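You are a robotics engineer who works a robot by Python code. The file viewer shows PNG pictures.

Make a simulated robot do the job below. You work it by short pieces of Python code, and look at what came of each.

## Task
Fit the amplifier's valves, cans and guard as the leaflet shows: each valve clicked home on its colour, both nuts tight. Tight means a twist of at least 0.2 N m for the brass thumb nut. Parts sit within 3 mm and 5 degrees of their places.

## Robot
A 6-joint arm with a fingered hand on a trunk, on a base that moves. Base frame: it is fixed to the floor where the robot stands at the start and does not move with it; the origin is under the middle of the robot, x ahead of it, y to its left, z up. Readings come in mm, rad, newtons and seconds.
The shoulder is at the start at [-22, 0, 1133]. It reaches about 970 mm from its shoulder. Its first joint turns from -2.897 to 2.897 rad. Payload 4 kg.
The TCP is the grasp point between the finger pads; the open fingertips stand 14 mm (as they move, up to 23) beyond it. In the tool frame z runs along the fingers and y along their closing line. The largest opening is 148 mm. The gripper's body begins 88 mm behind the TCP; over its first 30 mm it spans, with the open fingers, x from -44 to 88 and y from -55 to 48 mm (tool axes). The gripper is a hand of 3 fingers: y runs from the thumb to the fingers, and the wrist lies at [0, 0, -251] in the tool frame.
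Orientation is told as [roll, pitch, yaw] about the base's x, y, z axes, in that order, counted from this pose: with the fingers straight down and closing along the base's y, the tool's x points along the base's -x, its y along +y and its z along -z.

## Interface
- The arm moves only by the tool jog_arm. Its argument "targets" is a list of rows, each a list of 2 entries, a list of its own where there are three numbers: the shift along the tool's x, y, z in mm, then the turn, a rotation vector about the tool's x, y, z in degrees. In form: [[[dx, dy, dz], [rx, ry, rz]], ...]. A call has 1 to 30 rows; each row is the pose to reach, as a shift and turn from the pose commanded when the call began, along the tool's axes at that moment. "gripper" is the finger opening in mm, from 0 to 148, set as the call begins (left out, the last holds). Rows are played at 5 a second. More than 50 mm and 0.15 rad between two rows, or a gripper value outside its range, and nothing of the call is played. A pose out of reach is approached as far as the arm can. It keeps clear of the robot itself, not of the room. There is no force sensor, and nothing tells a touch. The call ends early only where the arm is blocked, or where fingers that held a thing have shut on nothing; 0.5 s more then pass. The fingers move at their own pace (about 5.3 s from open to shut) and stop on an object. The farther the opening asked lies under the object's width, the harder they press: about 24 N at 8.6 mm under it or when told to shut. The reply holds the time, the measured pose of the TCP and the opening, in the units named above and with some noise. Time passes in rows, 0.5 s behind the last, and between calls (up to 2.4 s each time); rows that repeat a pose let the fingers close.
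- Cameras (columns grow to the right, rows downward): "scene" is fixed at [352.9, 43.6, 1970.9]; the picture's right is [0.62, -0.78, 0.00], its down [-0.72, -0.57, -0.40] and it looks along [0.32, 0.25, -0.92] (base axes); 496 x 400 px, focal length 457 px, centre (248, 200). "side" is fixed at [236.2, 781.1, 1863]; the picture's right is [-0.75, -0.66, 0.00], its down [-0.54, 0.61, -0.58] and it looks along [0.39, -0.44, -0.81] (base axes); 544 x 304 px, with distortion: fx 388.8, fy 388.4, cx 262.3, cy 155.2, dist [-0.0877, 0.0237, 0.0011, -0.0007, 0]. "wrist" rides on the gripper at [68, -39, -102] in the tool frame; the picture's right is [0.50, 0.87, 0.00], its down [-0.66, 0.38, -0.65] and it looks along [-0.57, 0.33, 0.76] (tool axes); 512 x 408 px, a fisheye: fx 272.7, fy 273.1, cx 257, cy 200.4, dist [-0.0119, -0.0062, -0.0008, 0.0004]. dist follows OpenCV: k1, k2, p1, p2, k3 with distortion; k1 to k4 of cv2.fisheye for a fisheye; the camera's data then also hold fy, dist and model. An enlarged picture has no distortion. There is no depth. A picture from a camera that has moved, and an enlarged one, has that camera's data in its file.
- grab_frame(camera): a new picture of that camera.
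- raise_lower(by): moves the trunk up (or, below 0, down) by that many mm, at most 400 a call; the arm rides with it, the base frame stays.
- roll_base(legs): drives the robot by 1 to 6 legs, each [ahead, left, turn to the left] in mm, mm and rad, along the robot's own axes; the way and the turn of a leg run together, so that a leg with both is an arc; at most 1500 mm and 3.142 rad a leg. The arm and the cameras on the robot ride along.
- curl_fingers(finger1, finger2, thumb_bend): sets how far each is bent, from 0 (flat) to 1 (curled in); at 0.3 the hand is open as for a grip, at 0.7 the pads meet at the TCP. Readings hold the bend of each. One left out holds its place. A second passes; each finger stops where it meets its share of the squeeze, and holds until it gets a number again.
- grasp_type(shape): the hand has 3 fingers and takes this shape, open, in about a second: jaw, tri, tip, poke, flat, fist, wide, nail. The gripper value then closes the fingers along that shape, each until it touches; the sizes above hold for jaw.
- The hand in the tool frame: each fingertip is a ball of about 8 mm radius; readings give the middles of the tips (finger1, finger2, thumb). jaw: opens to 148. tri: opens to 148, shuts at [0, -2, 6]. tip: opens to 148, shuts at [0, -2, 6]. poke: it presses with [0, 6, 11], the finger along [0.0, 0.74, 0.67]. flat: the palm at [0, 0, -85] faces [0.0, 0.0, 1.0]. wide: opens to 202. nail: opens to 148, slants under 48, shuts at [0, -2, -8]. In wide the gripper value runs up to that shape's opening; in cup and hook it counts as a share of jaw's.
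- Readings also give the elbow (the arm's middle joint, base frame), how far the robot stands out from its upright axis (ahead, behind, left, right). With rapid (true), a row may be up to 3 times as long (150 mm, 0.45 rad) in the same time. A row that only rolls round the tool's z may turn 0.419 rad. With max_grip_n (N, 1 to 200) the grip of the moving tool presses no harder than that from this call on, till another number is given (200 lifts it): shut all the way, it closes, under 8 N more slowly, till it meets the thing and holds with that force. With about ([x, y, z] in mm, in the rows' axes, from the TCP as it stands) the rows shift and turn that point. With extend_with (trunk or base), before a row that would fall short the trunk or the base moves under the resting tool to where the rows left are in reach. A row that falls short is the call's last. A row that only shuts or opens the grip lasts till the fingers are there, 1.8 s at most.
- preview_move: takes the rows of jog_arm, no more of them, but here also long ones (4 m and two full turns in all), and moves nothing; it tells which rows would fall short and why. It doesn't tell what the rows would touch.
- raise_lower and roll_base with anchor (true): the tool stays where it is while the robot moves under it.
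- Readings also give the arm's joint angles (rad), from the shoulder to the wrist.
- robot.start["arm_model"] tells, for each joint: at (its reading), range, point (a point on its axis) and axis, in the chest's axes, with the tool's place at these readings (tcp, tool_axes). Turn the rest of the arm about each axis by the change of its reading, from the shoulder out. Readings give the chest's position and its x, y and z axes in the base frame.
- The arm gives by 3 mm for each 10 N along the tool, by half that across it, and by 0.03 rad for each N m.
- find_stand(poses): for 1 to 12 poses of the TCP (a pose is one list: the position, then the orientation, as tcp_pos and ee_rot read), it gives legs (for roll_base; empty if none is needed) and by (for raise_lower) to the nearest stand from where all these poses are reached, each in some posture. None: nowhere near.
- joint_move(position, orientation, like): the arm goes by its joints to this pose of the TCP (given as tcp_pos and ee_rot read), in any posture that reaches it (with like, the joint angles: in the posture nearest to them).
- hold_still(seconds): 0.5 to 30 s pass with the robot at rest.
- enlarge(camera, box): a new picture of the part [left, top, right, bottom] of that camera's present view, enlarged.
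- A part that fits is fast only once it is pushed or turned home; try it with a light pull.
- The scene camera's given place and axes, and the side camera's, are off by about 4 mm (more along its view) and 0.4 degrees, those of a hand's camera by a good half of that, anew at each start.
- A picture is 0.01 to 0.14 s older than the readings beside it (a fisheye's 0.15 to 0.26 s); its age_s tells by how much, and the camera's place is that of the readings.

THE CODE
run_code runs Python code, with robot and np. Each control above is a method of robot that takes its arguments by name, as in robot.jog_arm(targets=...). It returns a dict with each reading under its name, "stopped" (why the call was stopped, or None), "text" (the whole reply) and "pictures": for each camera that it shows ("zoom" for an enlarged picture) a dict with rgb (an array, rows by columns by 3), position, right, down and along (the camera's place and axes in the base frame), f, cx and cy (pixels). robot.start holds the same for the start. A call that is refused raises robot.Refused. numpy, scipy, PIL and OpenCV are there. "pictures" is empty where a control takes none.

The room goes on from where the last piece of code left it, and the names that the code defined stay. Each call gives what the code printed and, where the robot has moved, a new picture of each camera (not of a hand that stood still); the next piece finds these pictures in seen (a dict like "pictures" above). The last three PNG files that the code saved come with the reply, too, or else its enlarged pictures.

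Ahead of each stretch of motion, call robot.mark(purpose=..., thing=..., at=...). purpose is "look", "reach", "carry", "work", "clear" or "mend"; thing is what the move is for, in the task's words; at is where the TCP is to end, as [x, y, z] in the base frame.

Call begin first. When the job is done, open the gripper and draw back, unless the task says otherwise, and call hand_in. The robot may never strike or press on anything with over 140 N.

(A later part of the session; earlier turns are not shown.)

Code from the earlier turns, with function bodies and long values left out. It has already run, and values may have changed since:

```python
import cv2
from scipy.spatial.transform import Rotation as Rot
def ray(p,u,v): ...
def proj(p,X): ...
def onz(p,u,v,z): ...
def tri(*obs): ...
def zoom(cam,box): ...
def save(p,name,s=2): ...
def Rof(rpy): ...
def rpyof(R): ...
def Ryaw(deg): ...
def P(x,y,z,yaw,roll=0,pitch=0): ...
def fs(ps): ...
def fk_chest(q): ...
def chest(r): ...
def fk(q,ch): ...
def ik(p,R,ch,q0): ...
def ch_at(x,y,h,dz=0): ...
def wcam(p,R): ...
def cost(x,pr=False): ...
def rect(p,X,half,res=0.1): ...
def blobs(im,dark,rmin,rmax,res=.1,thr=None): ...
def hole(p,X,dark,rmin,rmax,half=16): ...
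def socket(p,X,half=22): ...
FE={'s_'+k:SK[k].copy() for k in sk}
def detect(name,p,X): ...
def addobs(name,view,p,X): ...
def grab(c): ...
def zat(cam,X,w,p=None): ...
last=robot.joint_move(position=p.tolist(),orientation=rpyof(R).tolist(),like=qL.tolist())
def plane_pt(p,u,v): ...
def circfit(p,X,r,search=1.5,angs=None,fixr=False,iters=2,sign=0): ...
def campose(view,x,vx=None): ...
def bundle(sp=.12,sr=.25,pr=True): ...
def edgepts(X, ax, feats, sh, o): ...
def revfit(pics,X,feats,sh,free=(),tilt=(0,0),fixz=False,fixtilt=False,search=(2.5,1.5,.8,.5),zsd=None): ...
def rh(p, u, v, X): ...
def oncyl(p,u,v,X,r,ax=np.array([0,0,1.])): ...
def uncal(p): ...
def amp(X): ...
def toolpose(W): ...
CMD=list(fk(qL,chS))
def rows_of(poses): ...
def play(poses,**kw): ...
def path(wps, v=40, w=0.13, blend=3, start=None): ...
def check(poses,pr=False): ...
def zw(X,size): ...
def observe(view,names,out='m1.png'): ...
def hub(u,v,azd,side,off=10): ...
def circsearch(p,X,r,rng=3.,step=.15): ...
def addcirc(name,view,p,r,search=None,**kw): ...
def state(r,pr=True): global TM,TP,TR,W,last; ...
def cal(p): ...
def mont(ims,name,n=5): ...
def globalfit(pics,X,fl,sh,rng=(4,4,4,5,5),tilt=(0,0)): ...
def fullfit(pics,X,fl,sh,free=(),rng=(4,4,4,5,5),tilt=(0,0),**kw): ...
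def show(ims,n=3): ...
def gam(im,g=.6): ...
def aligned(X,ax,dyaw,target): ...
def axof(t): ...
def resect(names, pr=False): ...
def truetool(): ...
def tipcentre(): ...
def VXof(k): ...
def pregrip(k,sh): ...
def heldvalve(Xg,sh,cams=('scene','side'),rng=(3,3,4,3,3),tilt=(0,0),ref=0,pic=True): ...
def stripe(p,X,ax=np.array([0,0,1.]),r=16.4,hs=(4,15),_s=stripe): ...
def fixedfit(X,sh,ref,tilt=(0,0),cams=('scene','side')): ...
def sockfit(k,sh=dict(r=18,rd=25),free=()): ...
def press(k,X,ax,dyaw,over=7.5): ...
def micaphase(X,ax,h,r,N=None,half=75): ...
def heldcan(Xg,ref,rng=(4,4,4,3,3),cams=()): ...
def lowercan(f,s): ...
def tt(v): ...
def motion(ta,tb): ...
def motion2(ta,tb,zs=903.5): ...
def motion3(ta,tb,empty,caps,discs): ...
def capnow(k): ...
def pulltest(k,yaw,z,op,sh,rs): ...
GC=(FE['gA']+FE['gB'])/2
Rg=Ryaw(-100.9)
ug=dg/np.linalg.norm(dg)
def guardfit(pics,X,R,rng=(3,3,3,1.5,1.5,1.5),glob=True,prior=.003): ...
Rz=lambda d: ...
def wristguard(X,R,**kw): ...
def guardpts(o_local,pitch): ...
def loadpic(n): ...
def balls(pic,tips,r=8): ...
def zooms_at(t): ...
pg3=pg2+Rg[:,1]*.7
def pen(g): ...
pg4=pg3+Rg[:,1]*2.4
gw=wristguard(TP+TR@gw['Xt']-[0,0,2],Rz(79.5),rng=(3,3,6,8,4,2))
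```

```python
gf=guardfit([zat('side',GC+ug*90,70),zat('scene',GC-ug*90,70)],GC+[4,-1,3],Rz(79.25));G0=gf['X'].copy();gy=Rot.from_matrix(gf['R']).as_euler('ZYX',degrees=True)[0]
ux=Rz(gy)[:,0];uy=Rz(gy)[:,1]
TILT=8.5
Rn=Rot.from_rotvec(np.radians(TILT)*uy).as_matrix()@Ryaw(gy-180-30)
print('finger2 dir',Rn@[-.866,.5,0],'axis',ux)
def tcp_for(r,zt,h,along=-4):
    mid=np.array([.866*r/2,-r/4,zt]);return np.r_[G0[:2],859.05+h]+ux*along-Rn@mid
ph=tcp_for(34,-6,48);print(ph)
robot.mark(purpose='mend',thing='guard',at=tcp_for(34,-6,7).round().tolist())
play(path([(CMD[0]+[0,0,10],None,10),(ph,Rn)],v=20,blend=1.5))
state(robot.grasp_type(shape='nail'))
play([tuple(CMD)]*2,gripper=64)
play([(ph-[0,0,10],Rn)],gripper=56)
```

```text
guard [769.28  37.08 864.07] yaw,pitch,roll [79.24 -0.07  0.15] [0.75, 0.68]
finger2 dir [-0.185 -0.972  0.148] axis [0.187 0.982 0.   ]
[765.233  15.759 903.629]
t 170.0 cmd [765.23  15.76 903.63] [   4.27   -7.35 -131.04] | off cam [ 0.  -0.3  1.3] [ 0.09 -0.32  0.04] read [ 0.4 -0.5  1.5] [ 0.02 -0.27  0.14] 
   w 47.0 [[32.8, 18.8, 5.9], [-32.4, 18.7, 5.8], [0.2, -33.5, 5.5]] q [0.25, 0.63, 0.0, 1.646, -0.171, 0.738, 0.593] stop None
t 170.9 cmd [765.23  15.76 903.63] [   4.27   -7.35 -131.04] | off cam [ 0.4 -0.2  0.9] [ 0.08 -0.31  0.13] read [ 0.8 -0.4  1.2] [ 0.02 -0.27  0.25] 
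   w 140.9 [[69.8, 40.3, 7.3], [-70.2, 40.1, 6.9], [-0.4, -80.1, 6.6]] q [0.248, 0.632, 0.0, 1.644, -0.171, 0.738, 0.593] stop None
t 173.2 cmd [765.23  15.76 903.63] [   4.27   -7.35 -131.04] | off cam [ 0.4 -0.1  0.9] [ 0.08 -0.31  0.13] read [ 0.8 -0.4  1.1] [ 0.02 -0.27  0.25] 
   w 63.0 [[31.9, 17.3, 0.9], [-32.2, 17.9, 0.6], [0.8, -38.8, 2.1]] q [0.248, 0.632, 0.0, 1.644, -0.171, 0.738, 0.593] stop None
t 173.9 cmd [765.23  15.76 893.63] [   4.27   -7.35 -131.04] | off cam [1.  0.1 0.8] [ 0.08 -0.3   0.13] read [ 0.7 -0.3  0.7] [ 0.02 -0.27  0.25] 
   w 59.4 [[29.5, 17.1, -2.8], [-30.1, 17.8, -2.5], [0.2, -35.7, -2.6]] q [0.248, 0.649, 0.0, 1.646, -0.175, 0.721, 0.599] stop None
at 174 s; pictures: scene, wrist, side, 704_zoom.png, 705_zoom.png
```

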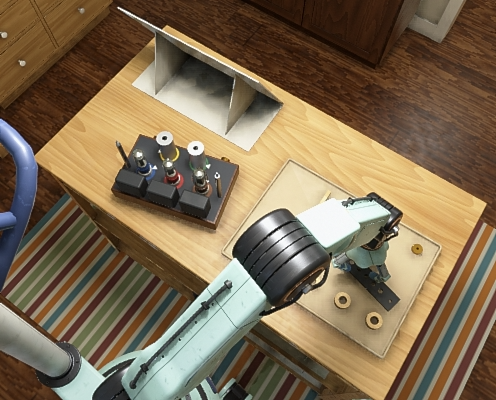

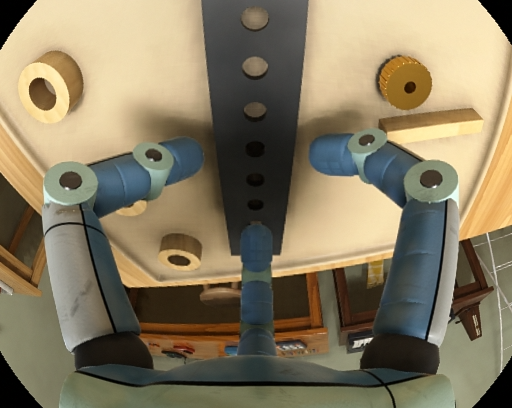

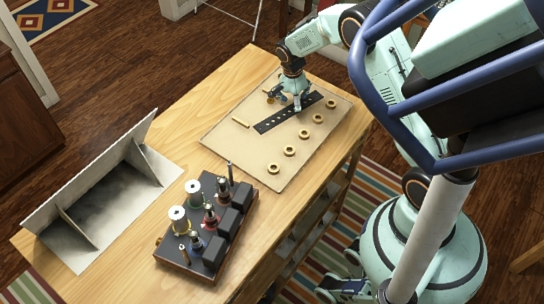

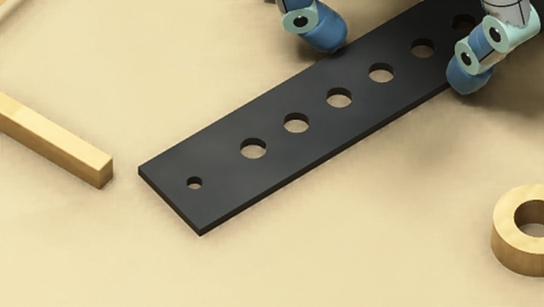

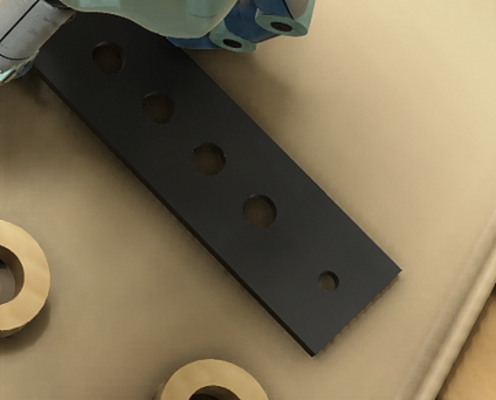

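```python
gw=wristguard(G0,gf['R'],rng=(3,3,3,1,1,1));pen(gw)
p,R=truetool();show([gam(zw(p+R@np.array(t),30)['rgb'],.7) for t in last['fingertips']])
show([cv2.resize(gam(zat('side',p+R@np.array(last['fingertips'][i]),26)['rgb'],.7),None,fx=1.4,fy=1.4) for i in(0,2)])
```

```text
guard [769.4   37.59 864.92] yaw,pitch,roll [79.29  0.06  0.01] [0.92, 0.88, 0.74, 0.65]
in tool [ 21.96 -13.92  25.97] [  2.46   8.04 -29.89]
 tip: along -4.7 out 8.5 above top 29.9 dist 31.1
 tip: along -56.2 out -20.7 above top 37.0 dist 42.4
 tip: along -3.8 out 7.9 above top 29.3 dist 30.3
at 174 s; pictures: v071.png, v072.png, v073.png
```

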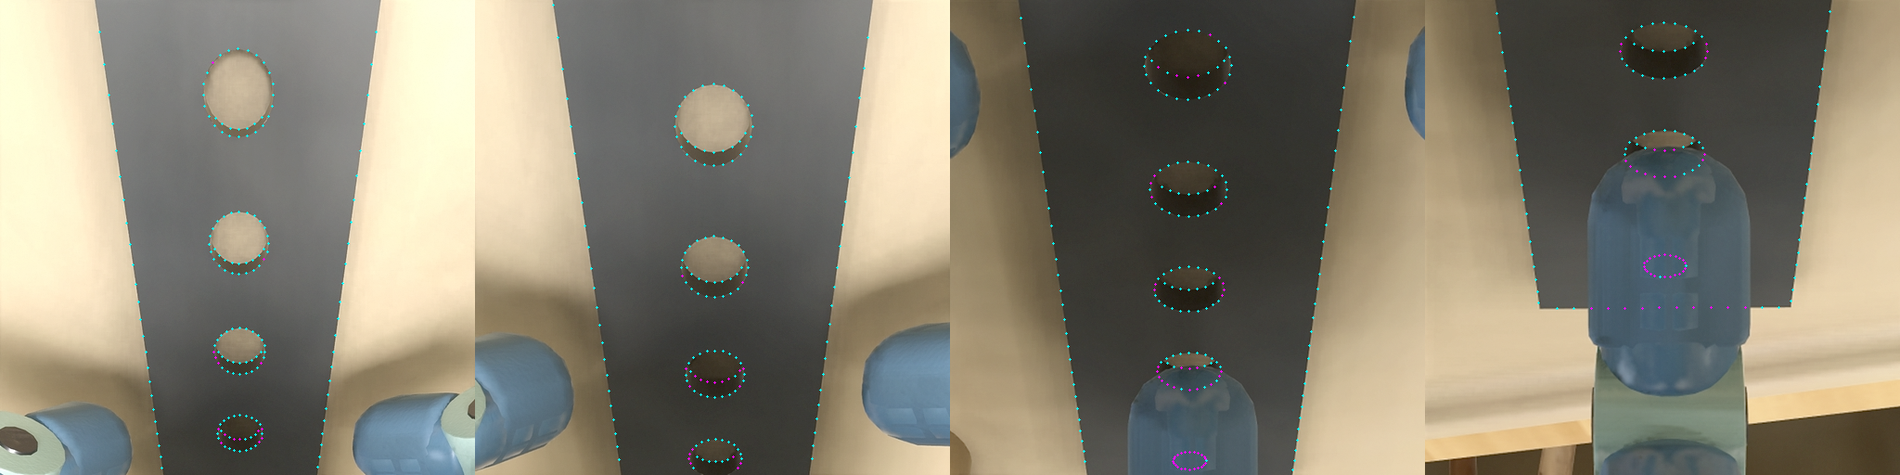

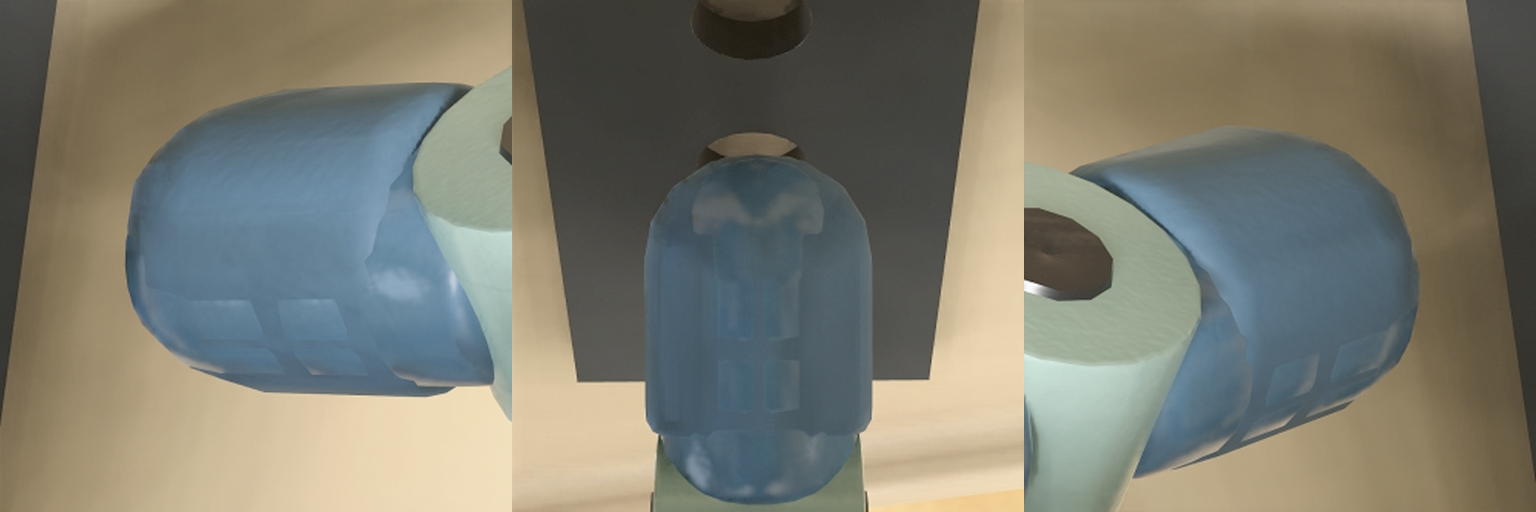

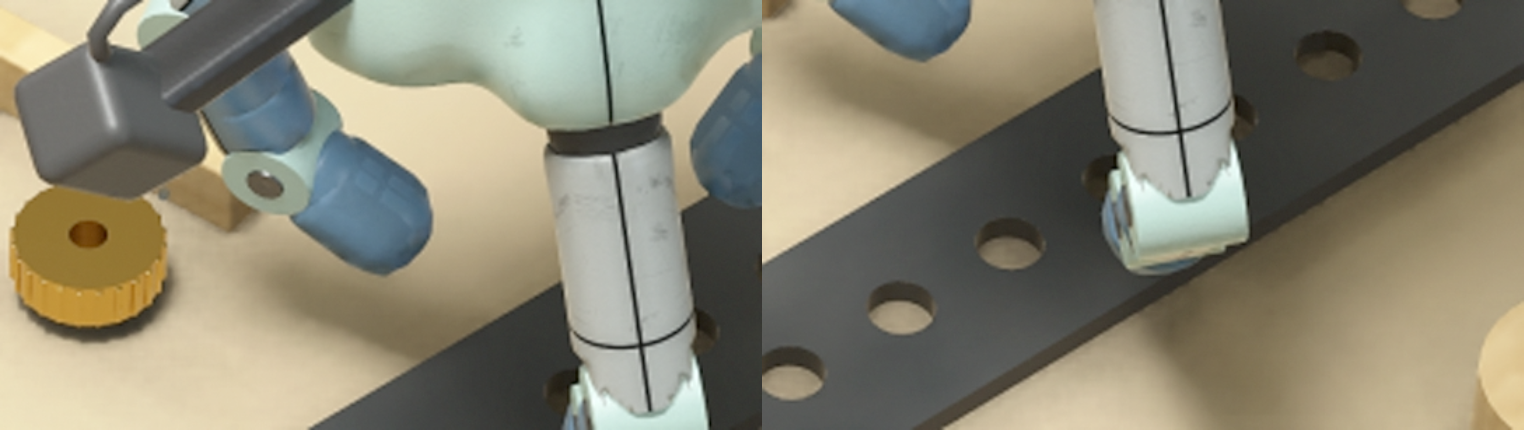

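```python
pg5=CMD[0]+uy*.3;pg5[2]=861.5
robot.mark(purpose='reach',thing='guard',at=pg5.round().tolist())
play(path([(pg5+[0,0,8],None,10),(pg5,None,4)],blend=1))
gw=wristguard(G0,gf['R'],rng=(3,3,3,1,1,1));pen(gw);print(last['bend'])
```

```text
t 175.6 cmd [764.94  15.81 861.5 ] [   4.27   -7.35 -131.04] | off cam [ 0.3 -0.3  4.7] [ 0.47 -0.28  0.17] read [-0.2  0.3  3.4] [ 0.35 -0.41  0.18] 
   w 55.3 [[30.3, 18.0, -4.7], [-31.8, 18.7, -3.9], [-0.8, -34.3, -3.1]] q [0.248, 0.703, 0.0, 1.646, -0.18, 0.668, 0.607] stop None
guard [769.77  36.76 865.74] yaw,pitch,roll [79.23 -0.16  0.11] [0.79, 0.87, 0.61, 0.43]
in tool [ 19.   -10.31  -2.58] [  2.44   7.88 -29.79]
 tip: along -3.9 out 8.2 above top 2.9 dist 8.7
 tip: along -57.7 out -21.9 above top 9.6 dist 23.9
 tip: along -5.1 out 8.7 above top 1.1 dist 8.7
[0.58, 0.57, 0.46]
at 176 s; pictures: scene, wrist, side, v074.png
```

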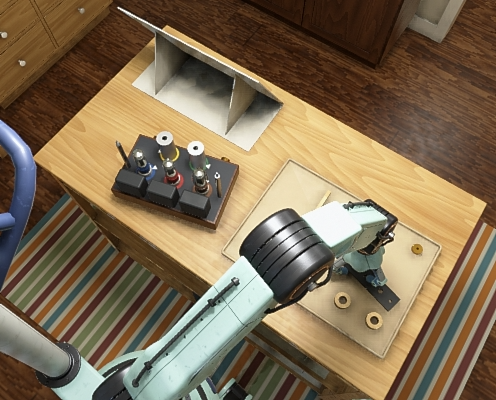

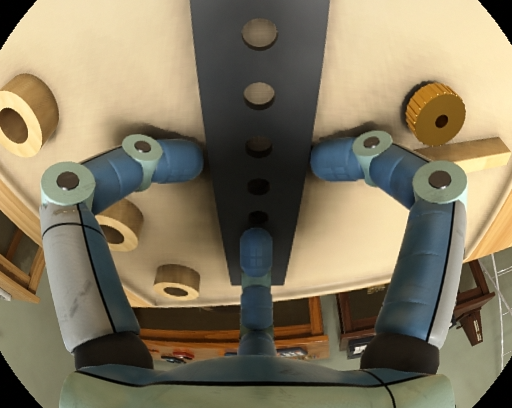

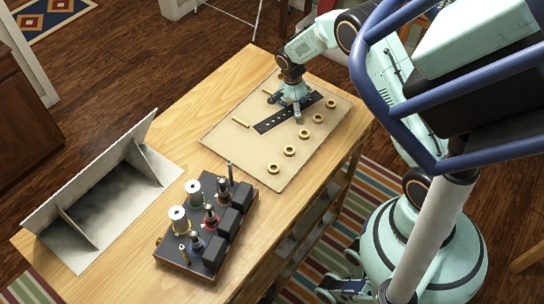

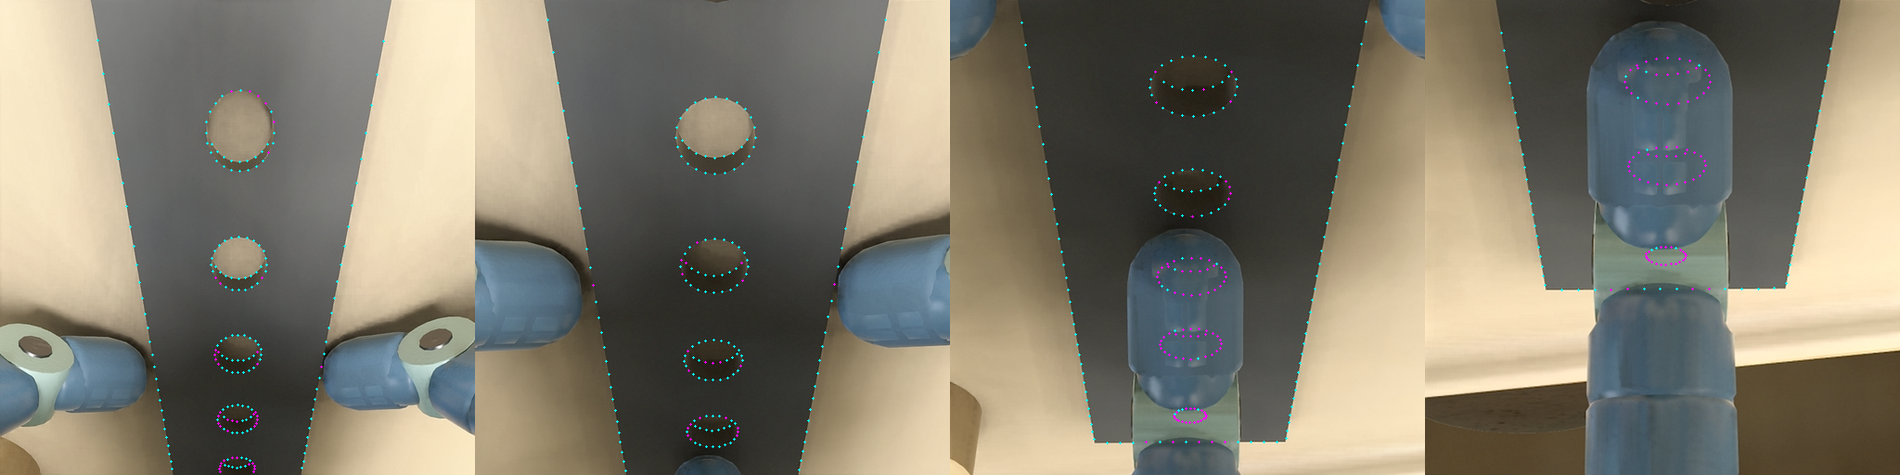

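```python
play([(pg5-[0,0,d],Rn) for d in(1.2,2.2,2.8,2.8,2.8)],gripper=42,max_grip_n=8)
gw=wristguard(G0+[0,0,1],gf['R'],rng=(4,4,4,5,2,2));pen(gw);print(last['bend'])
gf2=guardfit([zat('side',GC+ug*90,70),zat('scene',GC-ug*90,70)],G0+[0,0,1],gf['R'],rng=(4,4,4,5,2,2));show(gf2['ims'])
```

```text
t 177.1 cmd [764.94  15.81 858.7 ] [   4.27   -7.35 -131.04] | off cam [-0.2  0.6  3.5] [ 0.37 -0.32  0.34] read [-0.7  1.   3.3] [ 0.25 -0.18  0.22] 
   w 44.6 [[25.8, 18.7, -7.9], [-19.0, 11.0, -10.8], [0.2, -32.5, -8.5]] q [0.246, 0.71, 0.0, 1.648, -0.183, 0.66, 0.611] stop None
guard [768.52  36.56 866.15] yaw,pitch,roll [78.36 -0.12  0.07] [0.76, 0.72, 0.48, 0.39]
in tool [17.11 -9.76 -6.76] [  2.54   7.89 -28.75]
 tip: along -5.9 out 7.1 above top 2.2 dist 7.5
 tip: along -40.6 out -21.3 above top 9.9 dist 23.5
 tip: along -3.6 out 6.1 above top 2.0 dist 6.4
[0.61, 0.69, 0.5]
guard [768.35  36.65 864.09] yaw,pitch,roll [78.08 -0.05  0.26] [0.74, 0.61]
at 177 s; pictures: scene, wrist, side, v075.png, v076.png
```

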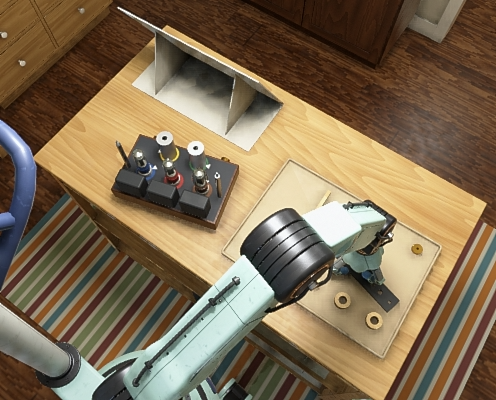

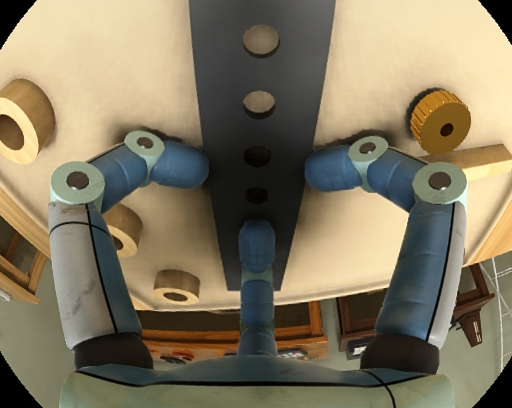

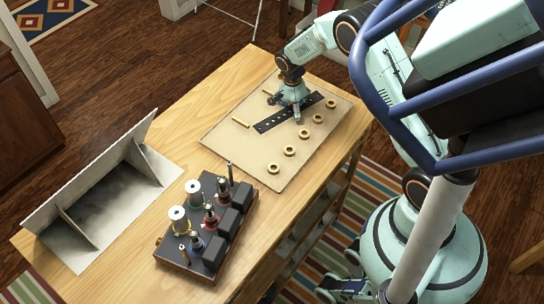

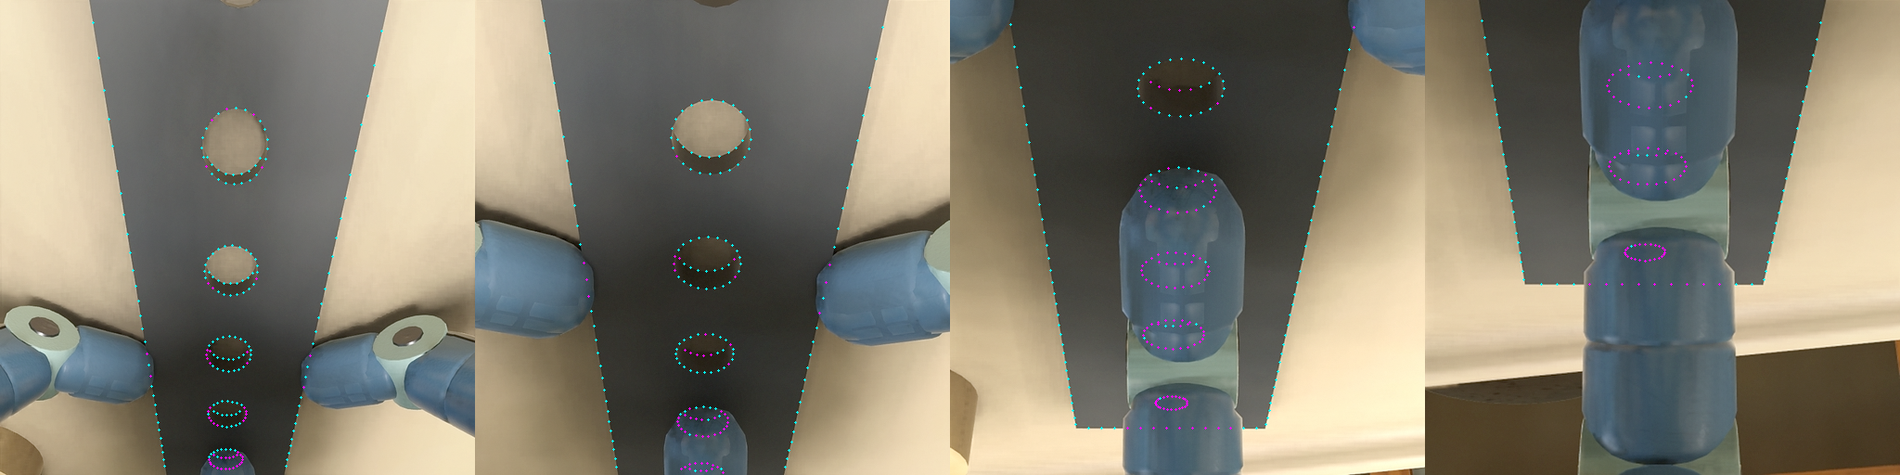

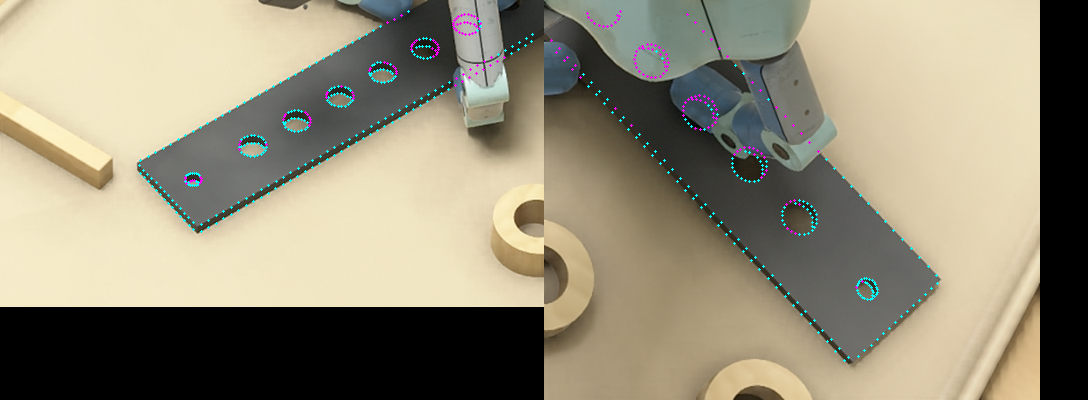

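```python
robot.mark(purpose='carry',thing='guard',at=[656,500,1012])
play(path([(CMD[0]+[0,0,14],None)],v=3.5,blend=1))
gw=wristguard(TP+TR@gw['Xt']-[0,0,3],TR@gw['Rt'],rng=(4,4,8,8,8,4));pen(gw);print(last['bend'])
```

```text
t 178.3 cmd [764.94  15.81 872.7 ] [   4.27   -7.35 -131.04] | off cam [ 0.4 -1.6 -0.9] [-0.13  0.06 -0.05] read [ 0.4  1.  -0.1] [-0.04  0.01 -0.17] 
   w 44.1 [[26.3, 16.6, -7.6], [-19.0, 11.0, -10.8], [0.0, -33.0, -7.6]] q [0.244, 0.693, 0.0, 1.642, -0.19, 0.689, 0.623] stop None
guard [768.62  34.6  874.94] yaw,pitch,roll [77.3   2.19 -0.66] [0.74, 0.76, 0.46, 0.4]
in tool [ 16.99 -10.5   -6.17] [  1.18   6.42 -28.04]
 tip: along -4.4 out 6.3 above top 1.7 dist 6.5
 tip: along -41.1 out -19.9 above top 9.3 dist 22.0
 tip: along -4.2 out 5.8 above top 2.1 dist 6.2
[0.61, 0.68, 0.44]
at 178 s; pictures: scene, wrist, side, v077.png
```

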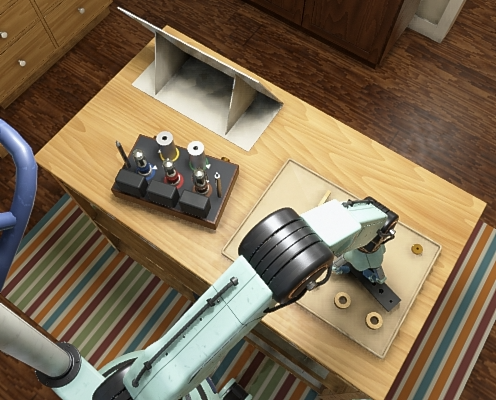

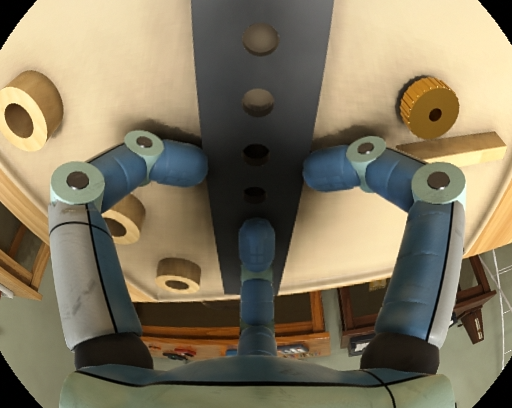

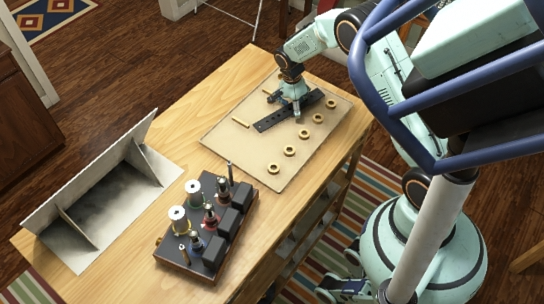

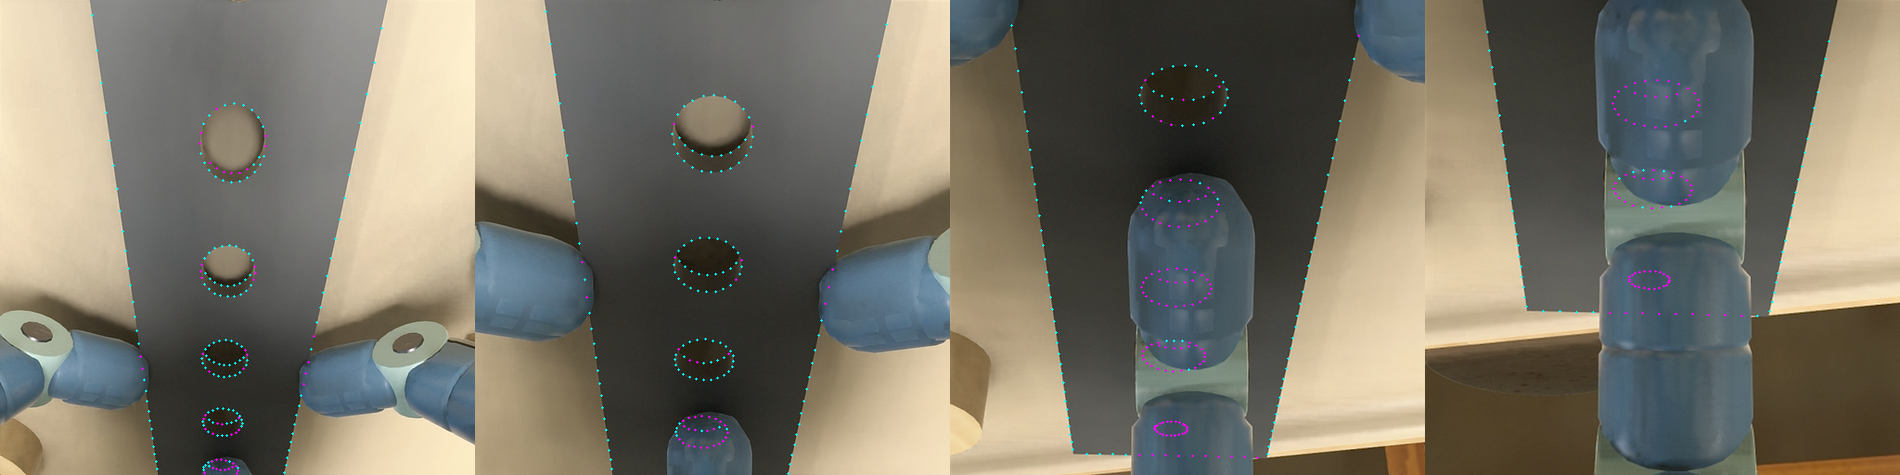

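```python
def pose_for(g,X,R):
    Rt=R@g['Rt'].T;return np.array(X)-Rt@g['Xt'],Rt
g_prev=gw
p1,R1=pose_for(gw,[766,50,905],Rz(79))
play(path([(p1,R1)],v=8,blend=1.5))
gw=wristguard(TP+TR@gw['Xt'],TR@gw['Rt'],rng=(3,3,4,4,4,3));pen(gw);print(last['bend'])
```

```text
t 179.8 cmd [763.3   29.64 901.1 ] [   2.68   -5.88 -129.21] | off cam [ 1.6 -0.7 -1. ] [-0.1   0.03 -0.24] read [ 1.2 -0.5 -0.7] [-0.19 -0.01 -0.1 ] 
   w 46.1 [[26.9, 16.4, -6.3], [-19.0, 11.0, -10.8], [0.0, -33.0, -7.6]] q [0.239, 0.635, 0.0, 1.649, -0.127, 0.744, 0.546] stop None
guard [767.75  49.69 903.7 ] yaw,pitch,roll [80.08 -0.32  0.55] [0.8, 0.77, 0.47, 0.39]
in tool [ 17.34 -10.76  -5.96] [  1.74   6.71 -29.38]
 tip: along -4.9 out 6.4 above top 0.9 dist 6.4
 tip: along -41.5 out -20.9 above top 9.9 dist 23.1
 tip: along -4.0 out 5.9 above top 2.1 dist 6.3
[0.61, 0.69, 0.44]
at 180 s; pictures: scene, wrist, side, v078.png
```

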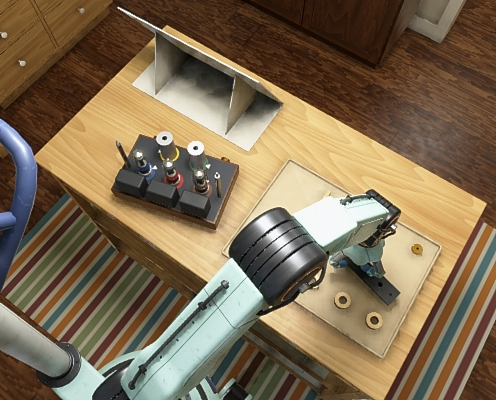

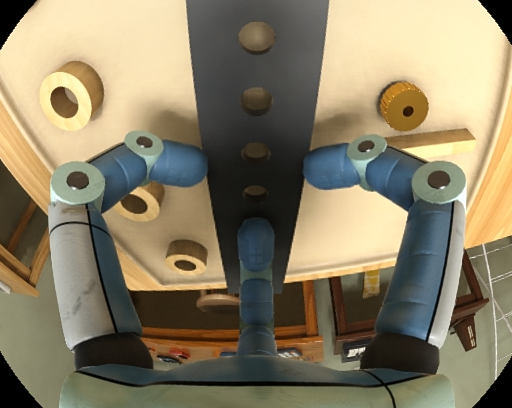

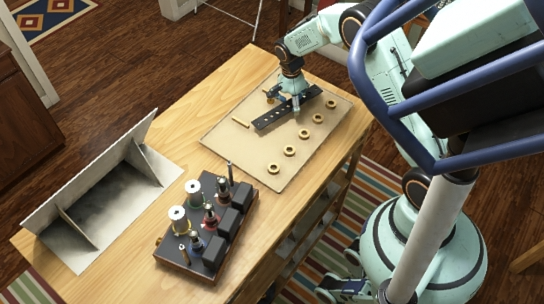

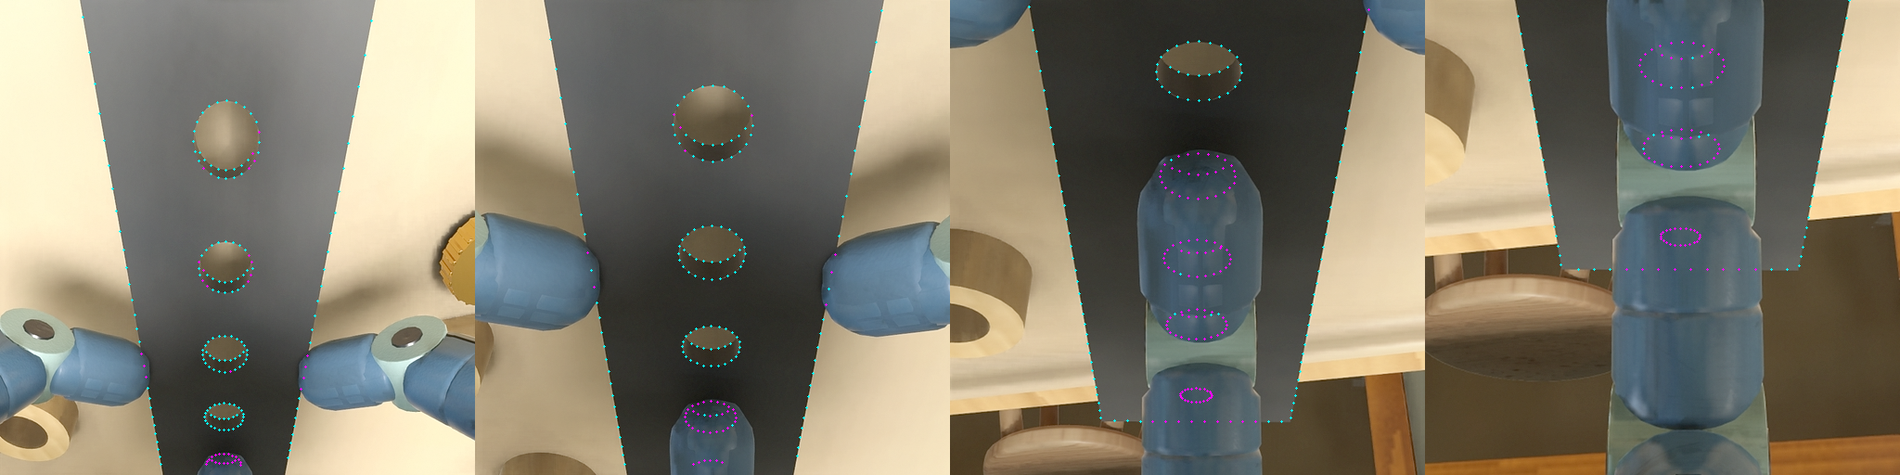

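```python
import inspect
print(CMD[0], np.degrees(rpyof(CMD[1])))
print({k:np.round(v,1) for k,v in FE.items()})
print(gw['Xt'],gw['Rt'])
from PIL import Image
for c in ['scene','side','wrist']:
    r=robot.grab_frame(camera=c)
    Image.fromarray(r['pictures'][c]['rgb']).resize((r['pictures'][c]['rgb'].shape[1]*2,r['pictures'][c]['rgb'].shape[0]*2),Image.LANCZOS).save(f'/tmp/{c}.png')
```

```text
[763.302  29.641 901.098] [   2.681   -5.878 -129.207]
{'s_yellow': array([701.1, 583.1, 918.5]), 's_green': array([728.5, 503.6, 918.5]), 's_blue': array([622.5, 596.2, 918.5]), 's_red': array([648.6, 520.5, 918.5]), 's_brown': array([674.7, 444.9, 918.5]), 'can1': array([845.6, 228.5, 939. ]), 'can2': array([872. , 113.9, 939. ]), 'nut1': array([846.6,  47.6, 873.1]), 'nut2': array([897.7, -72.6, 873.1]), 'gA': array([789. , 163.4, 861. ]), 'gB': array([740.6, -88.3, 861. ]), 'postL': array([ 606.9,  641.6, 1029.1]), 'postR': array([ 690.4,  399.4, 1029.1]), 'cap_red': array([652.5, 257.4, 957.6]), 'cap_green': array([659.1, 172.6, 927.7]), 'cap_brown': array([665.7,  87.8, 961.8]), 'cap_yellow': array([672.4,   3.1, 927.7]), 'cap_blue': array([679.1, -81.7, 957.7]), 'capi_red': array([ 648.6,  520.5, 1001.3]), 'capi_blue': array([ 622.5,  596.2, 1001.3]), 'capi_brown': array([ 674.7,  444.9, 1005.4]), 'capi_yellow': array([701.1, 583.1, 971.4]), 'capi_green': array([728.5, 503.6, 971.4]), 'cani_y': array([701.1, 583.1, 983.3])}
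[ 17.339 -10.761  -5.957] [[ 0.865 -0.491 -0.104]
 [-0.488 -0.871  0.058]
 [-0.119  0.    -0.993]]
at 180 s; pictures: scene.png, side.png, wrist.png
```

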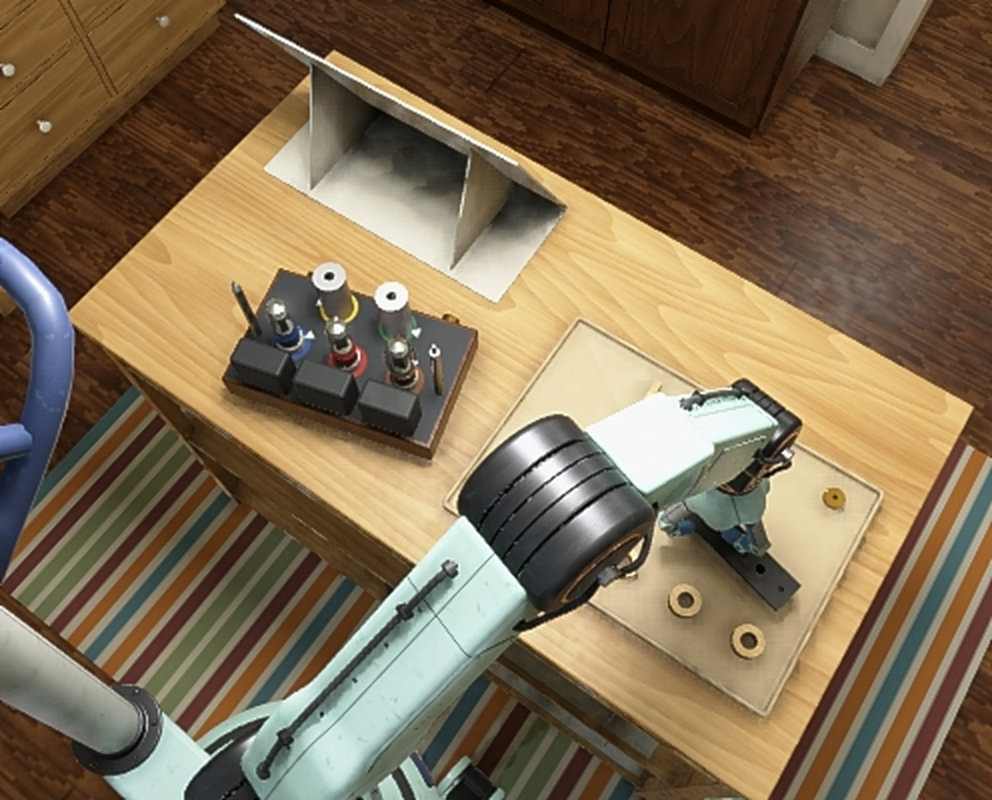

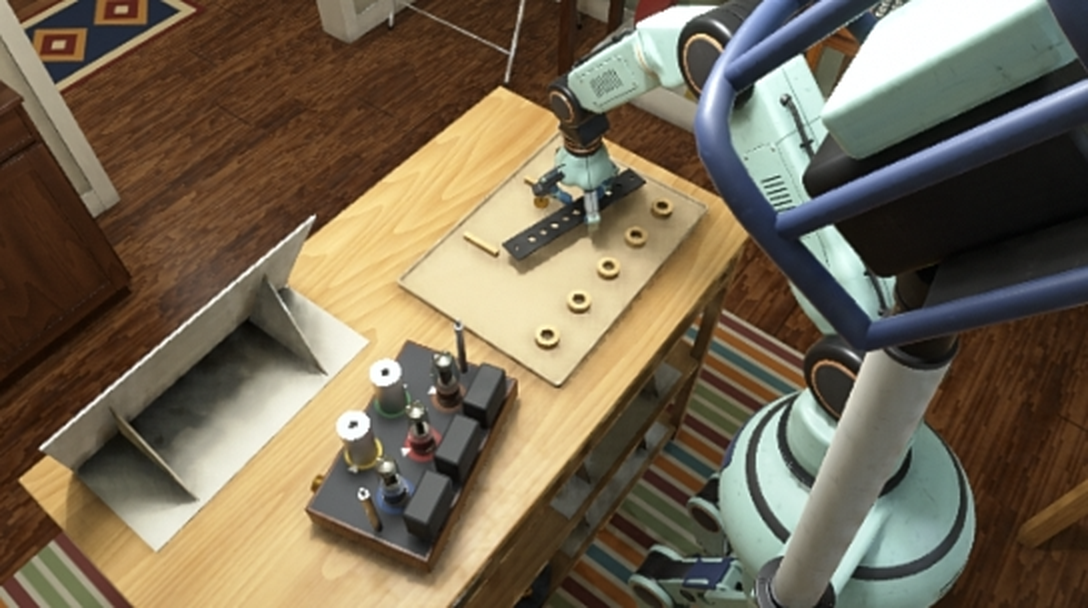

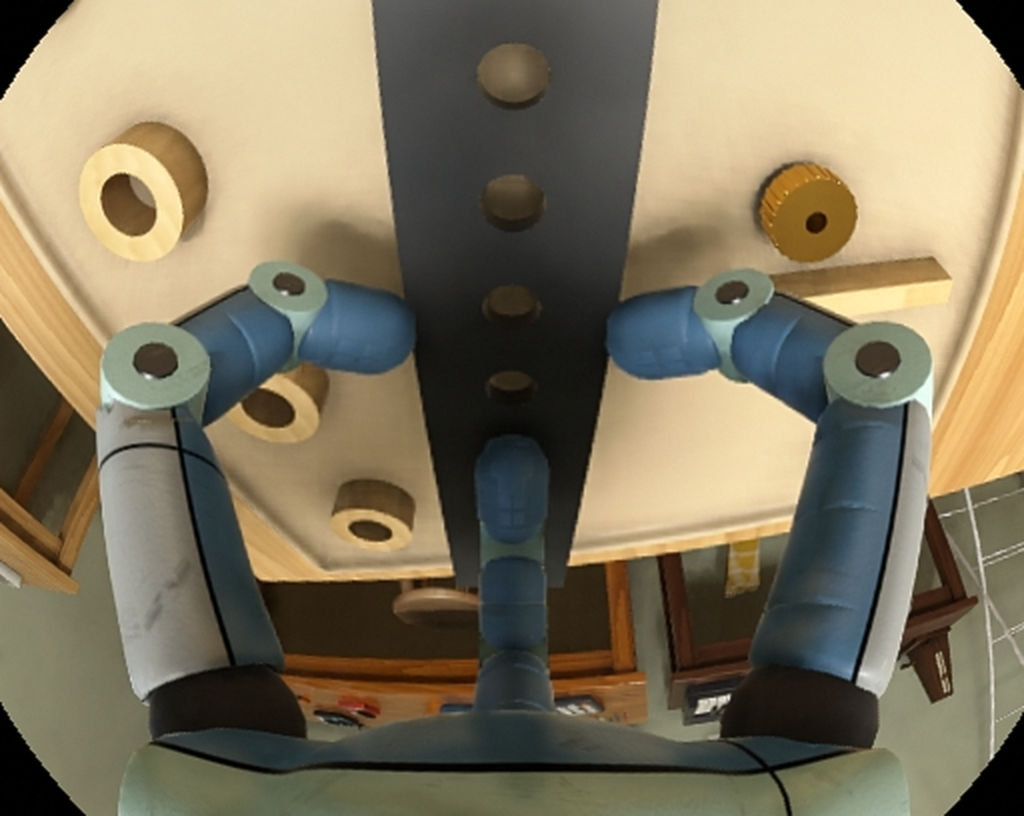

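```python
GM=(FE['postL']+FE['postR'])/2;d_=FE['postL']-FE['postR'];GY=np.degrees(np.arctan2(d_[1],d_[0]));print(GM,GY,np.linalg.norm(d_))
def gp(x,y,z,yaw,g=None): return pose_for(g or gw,[x,y,z],Rz(yaw))
P=path([gp(748,130,1040,85),gp(725,225,1066,91),gp(GM[0]+6,GM[1]-20,1066,GY),gp(GM[0],GM[1],1046,GY)+(14,)],v=27,w=.06,blend=5)
check(P)
robot.mark(purpose='carry',thing='guard',at=[float(v) for v in gp(GM[0],GM[1],1020.1,GY)[0]])
r=play(P)
gw=wristguard(TP+TR@gw['Xt'],TR@gw['Rt'],rng=(3,3,3,3,3,3));pen(gw)
```

```text
[ 648.639  520.498 1029.093] 109.01455138008316 256.18006458079765
28 rows; joint margins [2.13 1.44 0.79 2.64 0.91 1.97]
every row is in reach
fingertips at the last pose, as now bent (base frame): [[677.0, 525.0, 1047.0], [663.0, 482.0, 1056.0], [623.0, 507.0, 1047.0]]
t 185.9 cmd [ 656.27  500.97 1042.52] [   3.36   -5.98 -100.58] | off cam [-0.6 -0.1 -0.7] [ 0.22  0.23 -0.26] read [ 0.7  0.4 -1.5] [ 0.18  0.24 -0.23] 
   w 46.1 [[28.3, 15.5, -7.1], [-18.9, 10.4, -10.6], [0.3, -31.8, -6.8]] q [-0.731, 0.428, 0.0, 1.6, -0.215, 1.08, 1.026] stop None
guard [ 648.38  520.98 1045.63] yaw,pitch,roll [110.29   0.02   1.18] [0.79, 0.76, 0.51, 0.41]
in tool [ 17.93 -10.64  -6.21] [  2.58   6.17 -30.98]
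 tip: along -4.4 out 5.7 above top 1.8 dist 6.0
 tip: along -41.6 out -21.0 above top 9.2 dist 22.9
 tip: along -4.1 out 5.2 above top 0.7 dist 5.3
at 186 s; pictures: scene, wrist, side, v079.png
```

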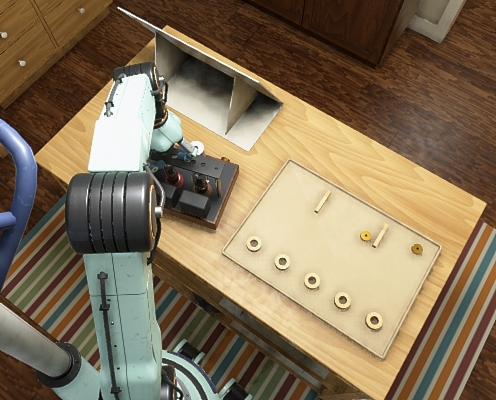

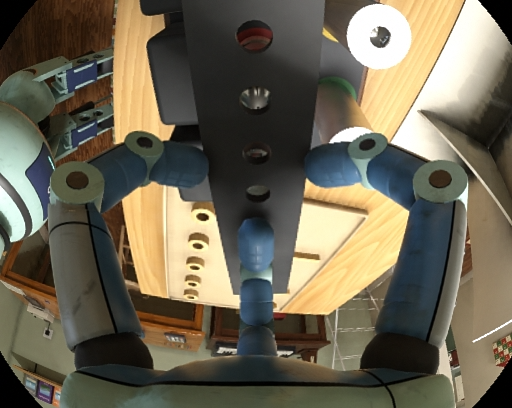

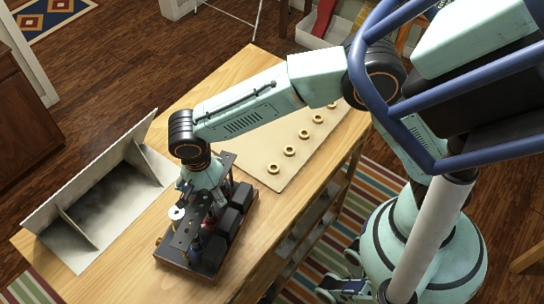

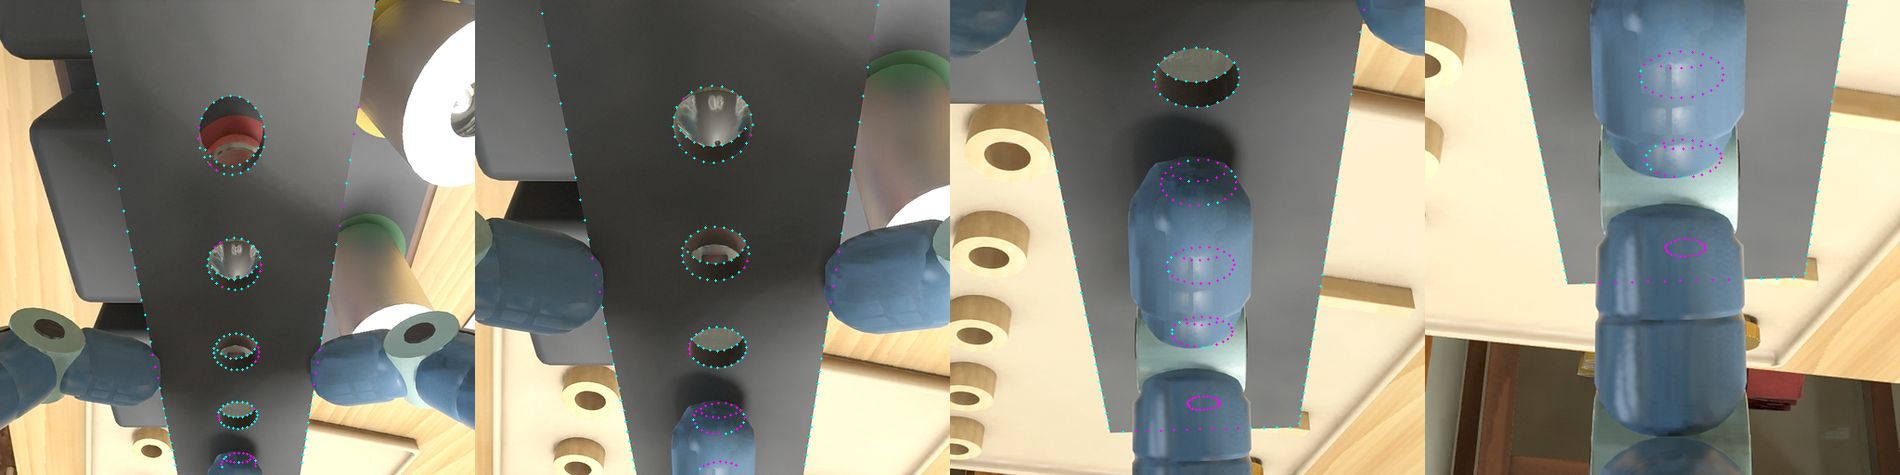

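```python
def gfix(X,R,rng=(2,2,2,1.2,1.2,1.2)):
    pics=[zat('side',X+R[:,0]*105,70),zat('side',X-R[:,0]*115,70),zat('scene',X-R[:,0]*105,70)]
    g=guardfit(pics,X,R,rng=rng)
    for nm,s in(('postL',128),('postR',-128)):
        print(nm,'hole(bottom) - stud tip',(g['X']+g['R']@np.array([s,0,-5])-FE[nm]).round(2))
    g['pics']=pics;show(g['ims']+[gam(p['rgb'],.6) for p in pics],3);return g
gf=gfix(gw['X'],gw['R'])
```

```text
guard [ 648.59  521.71 1044.39] yaw,pitch,roll [110.21   0.68   0.95] [0.92, 0.43, 0.69]
postL hole(bottom) - stud tip [-2.59  0.14  8.78]
postR hole(bottom) - stud tip [ 2.37  2.12 11.81]
at 186 s; pictures: v080.png
```

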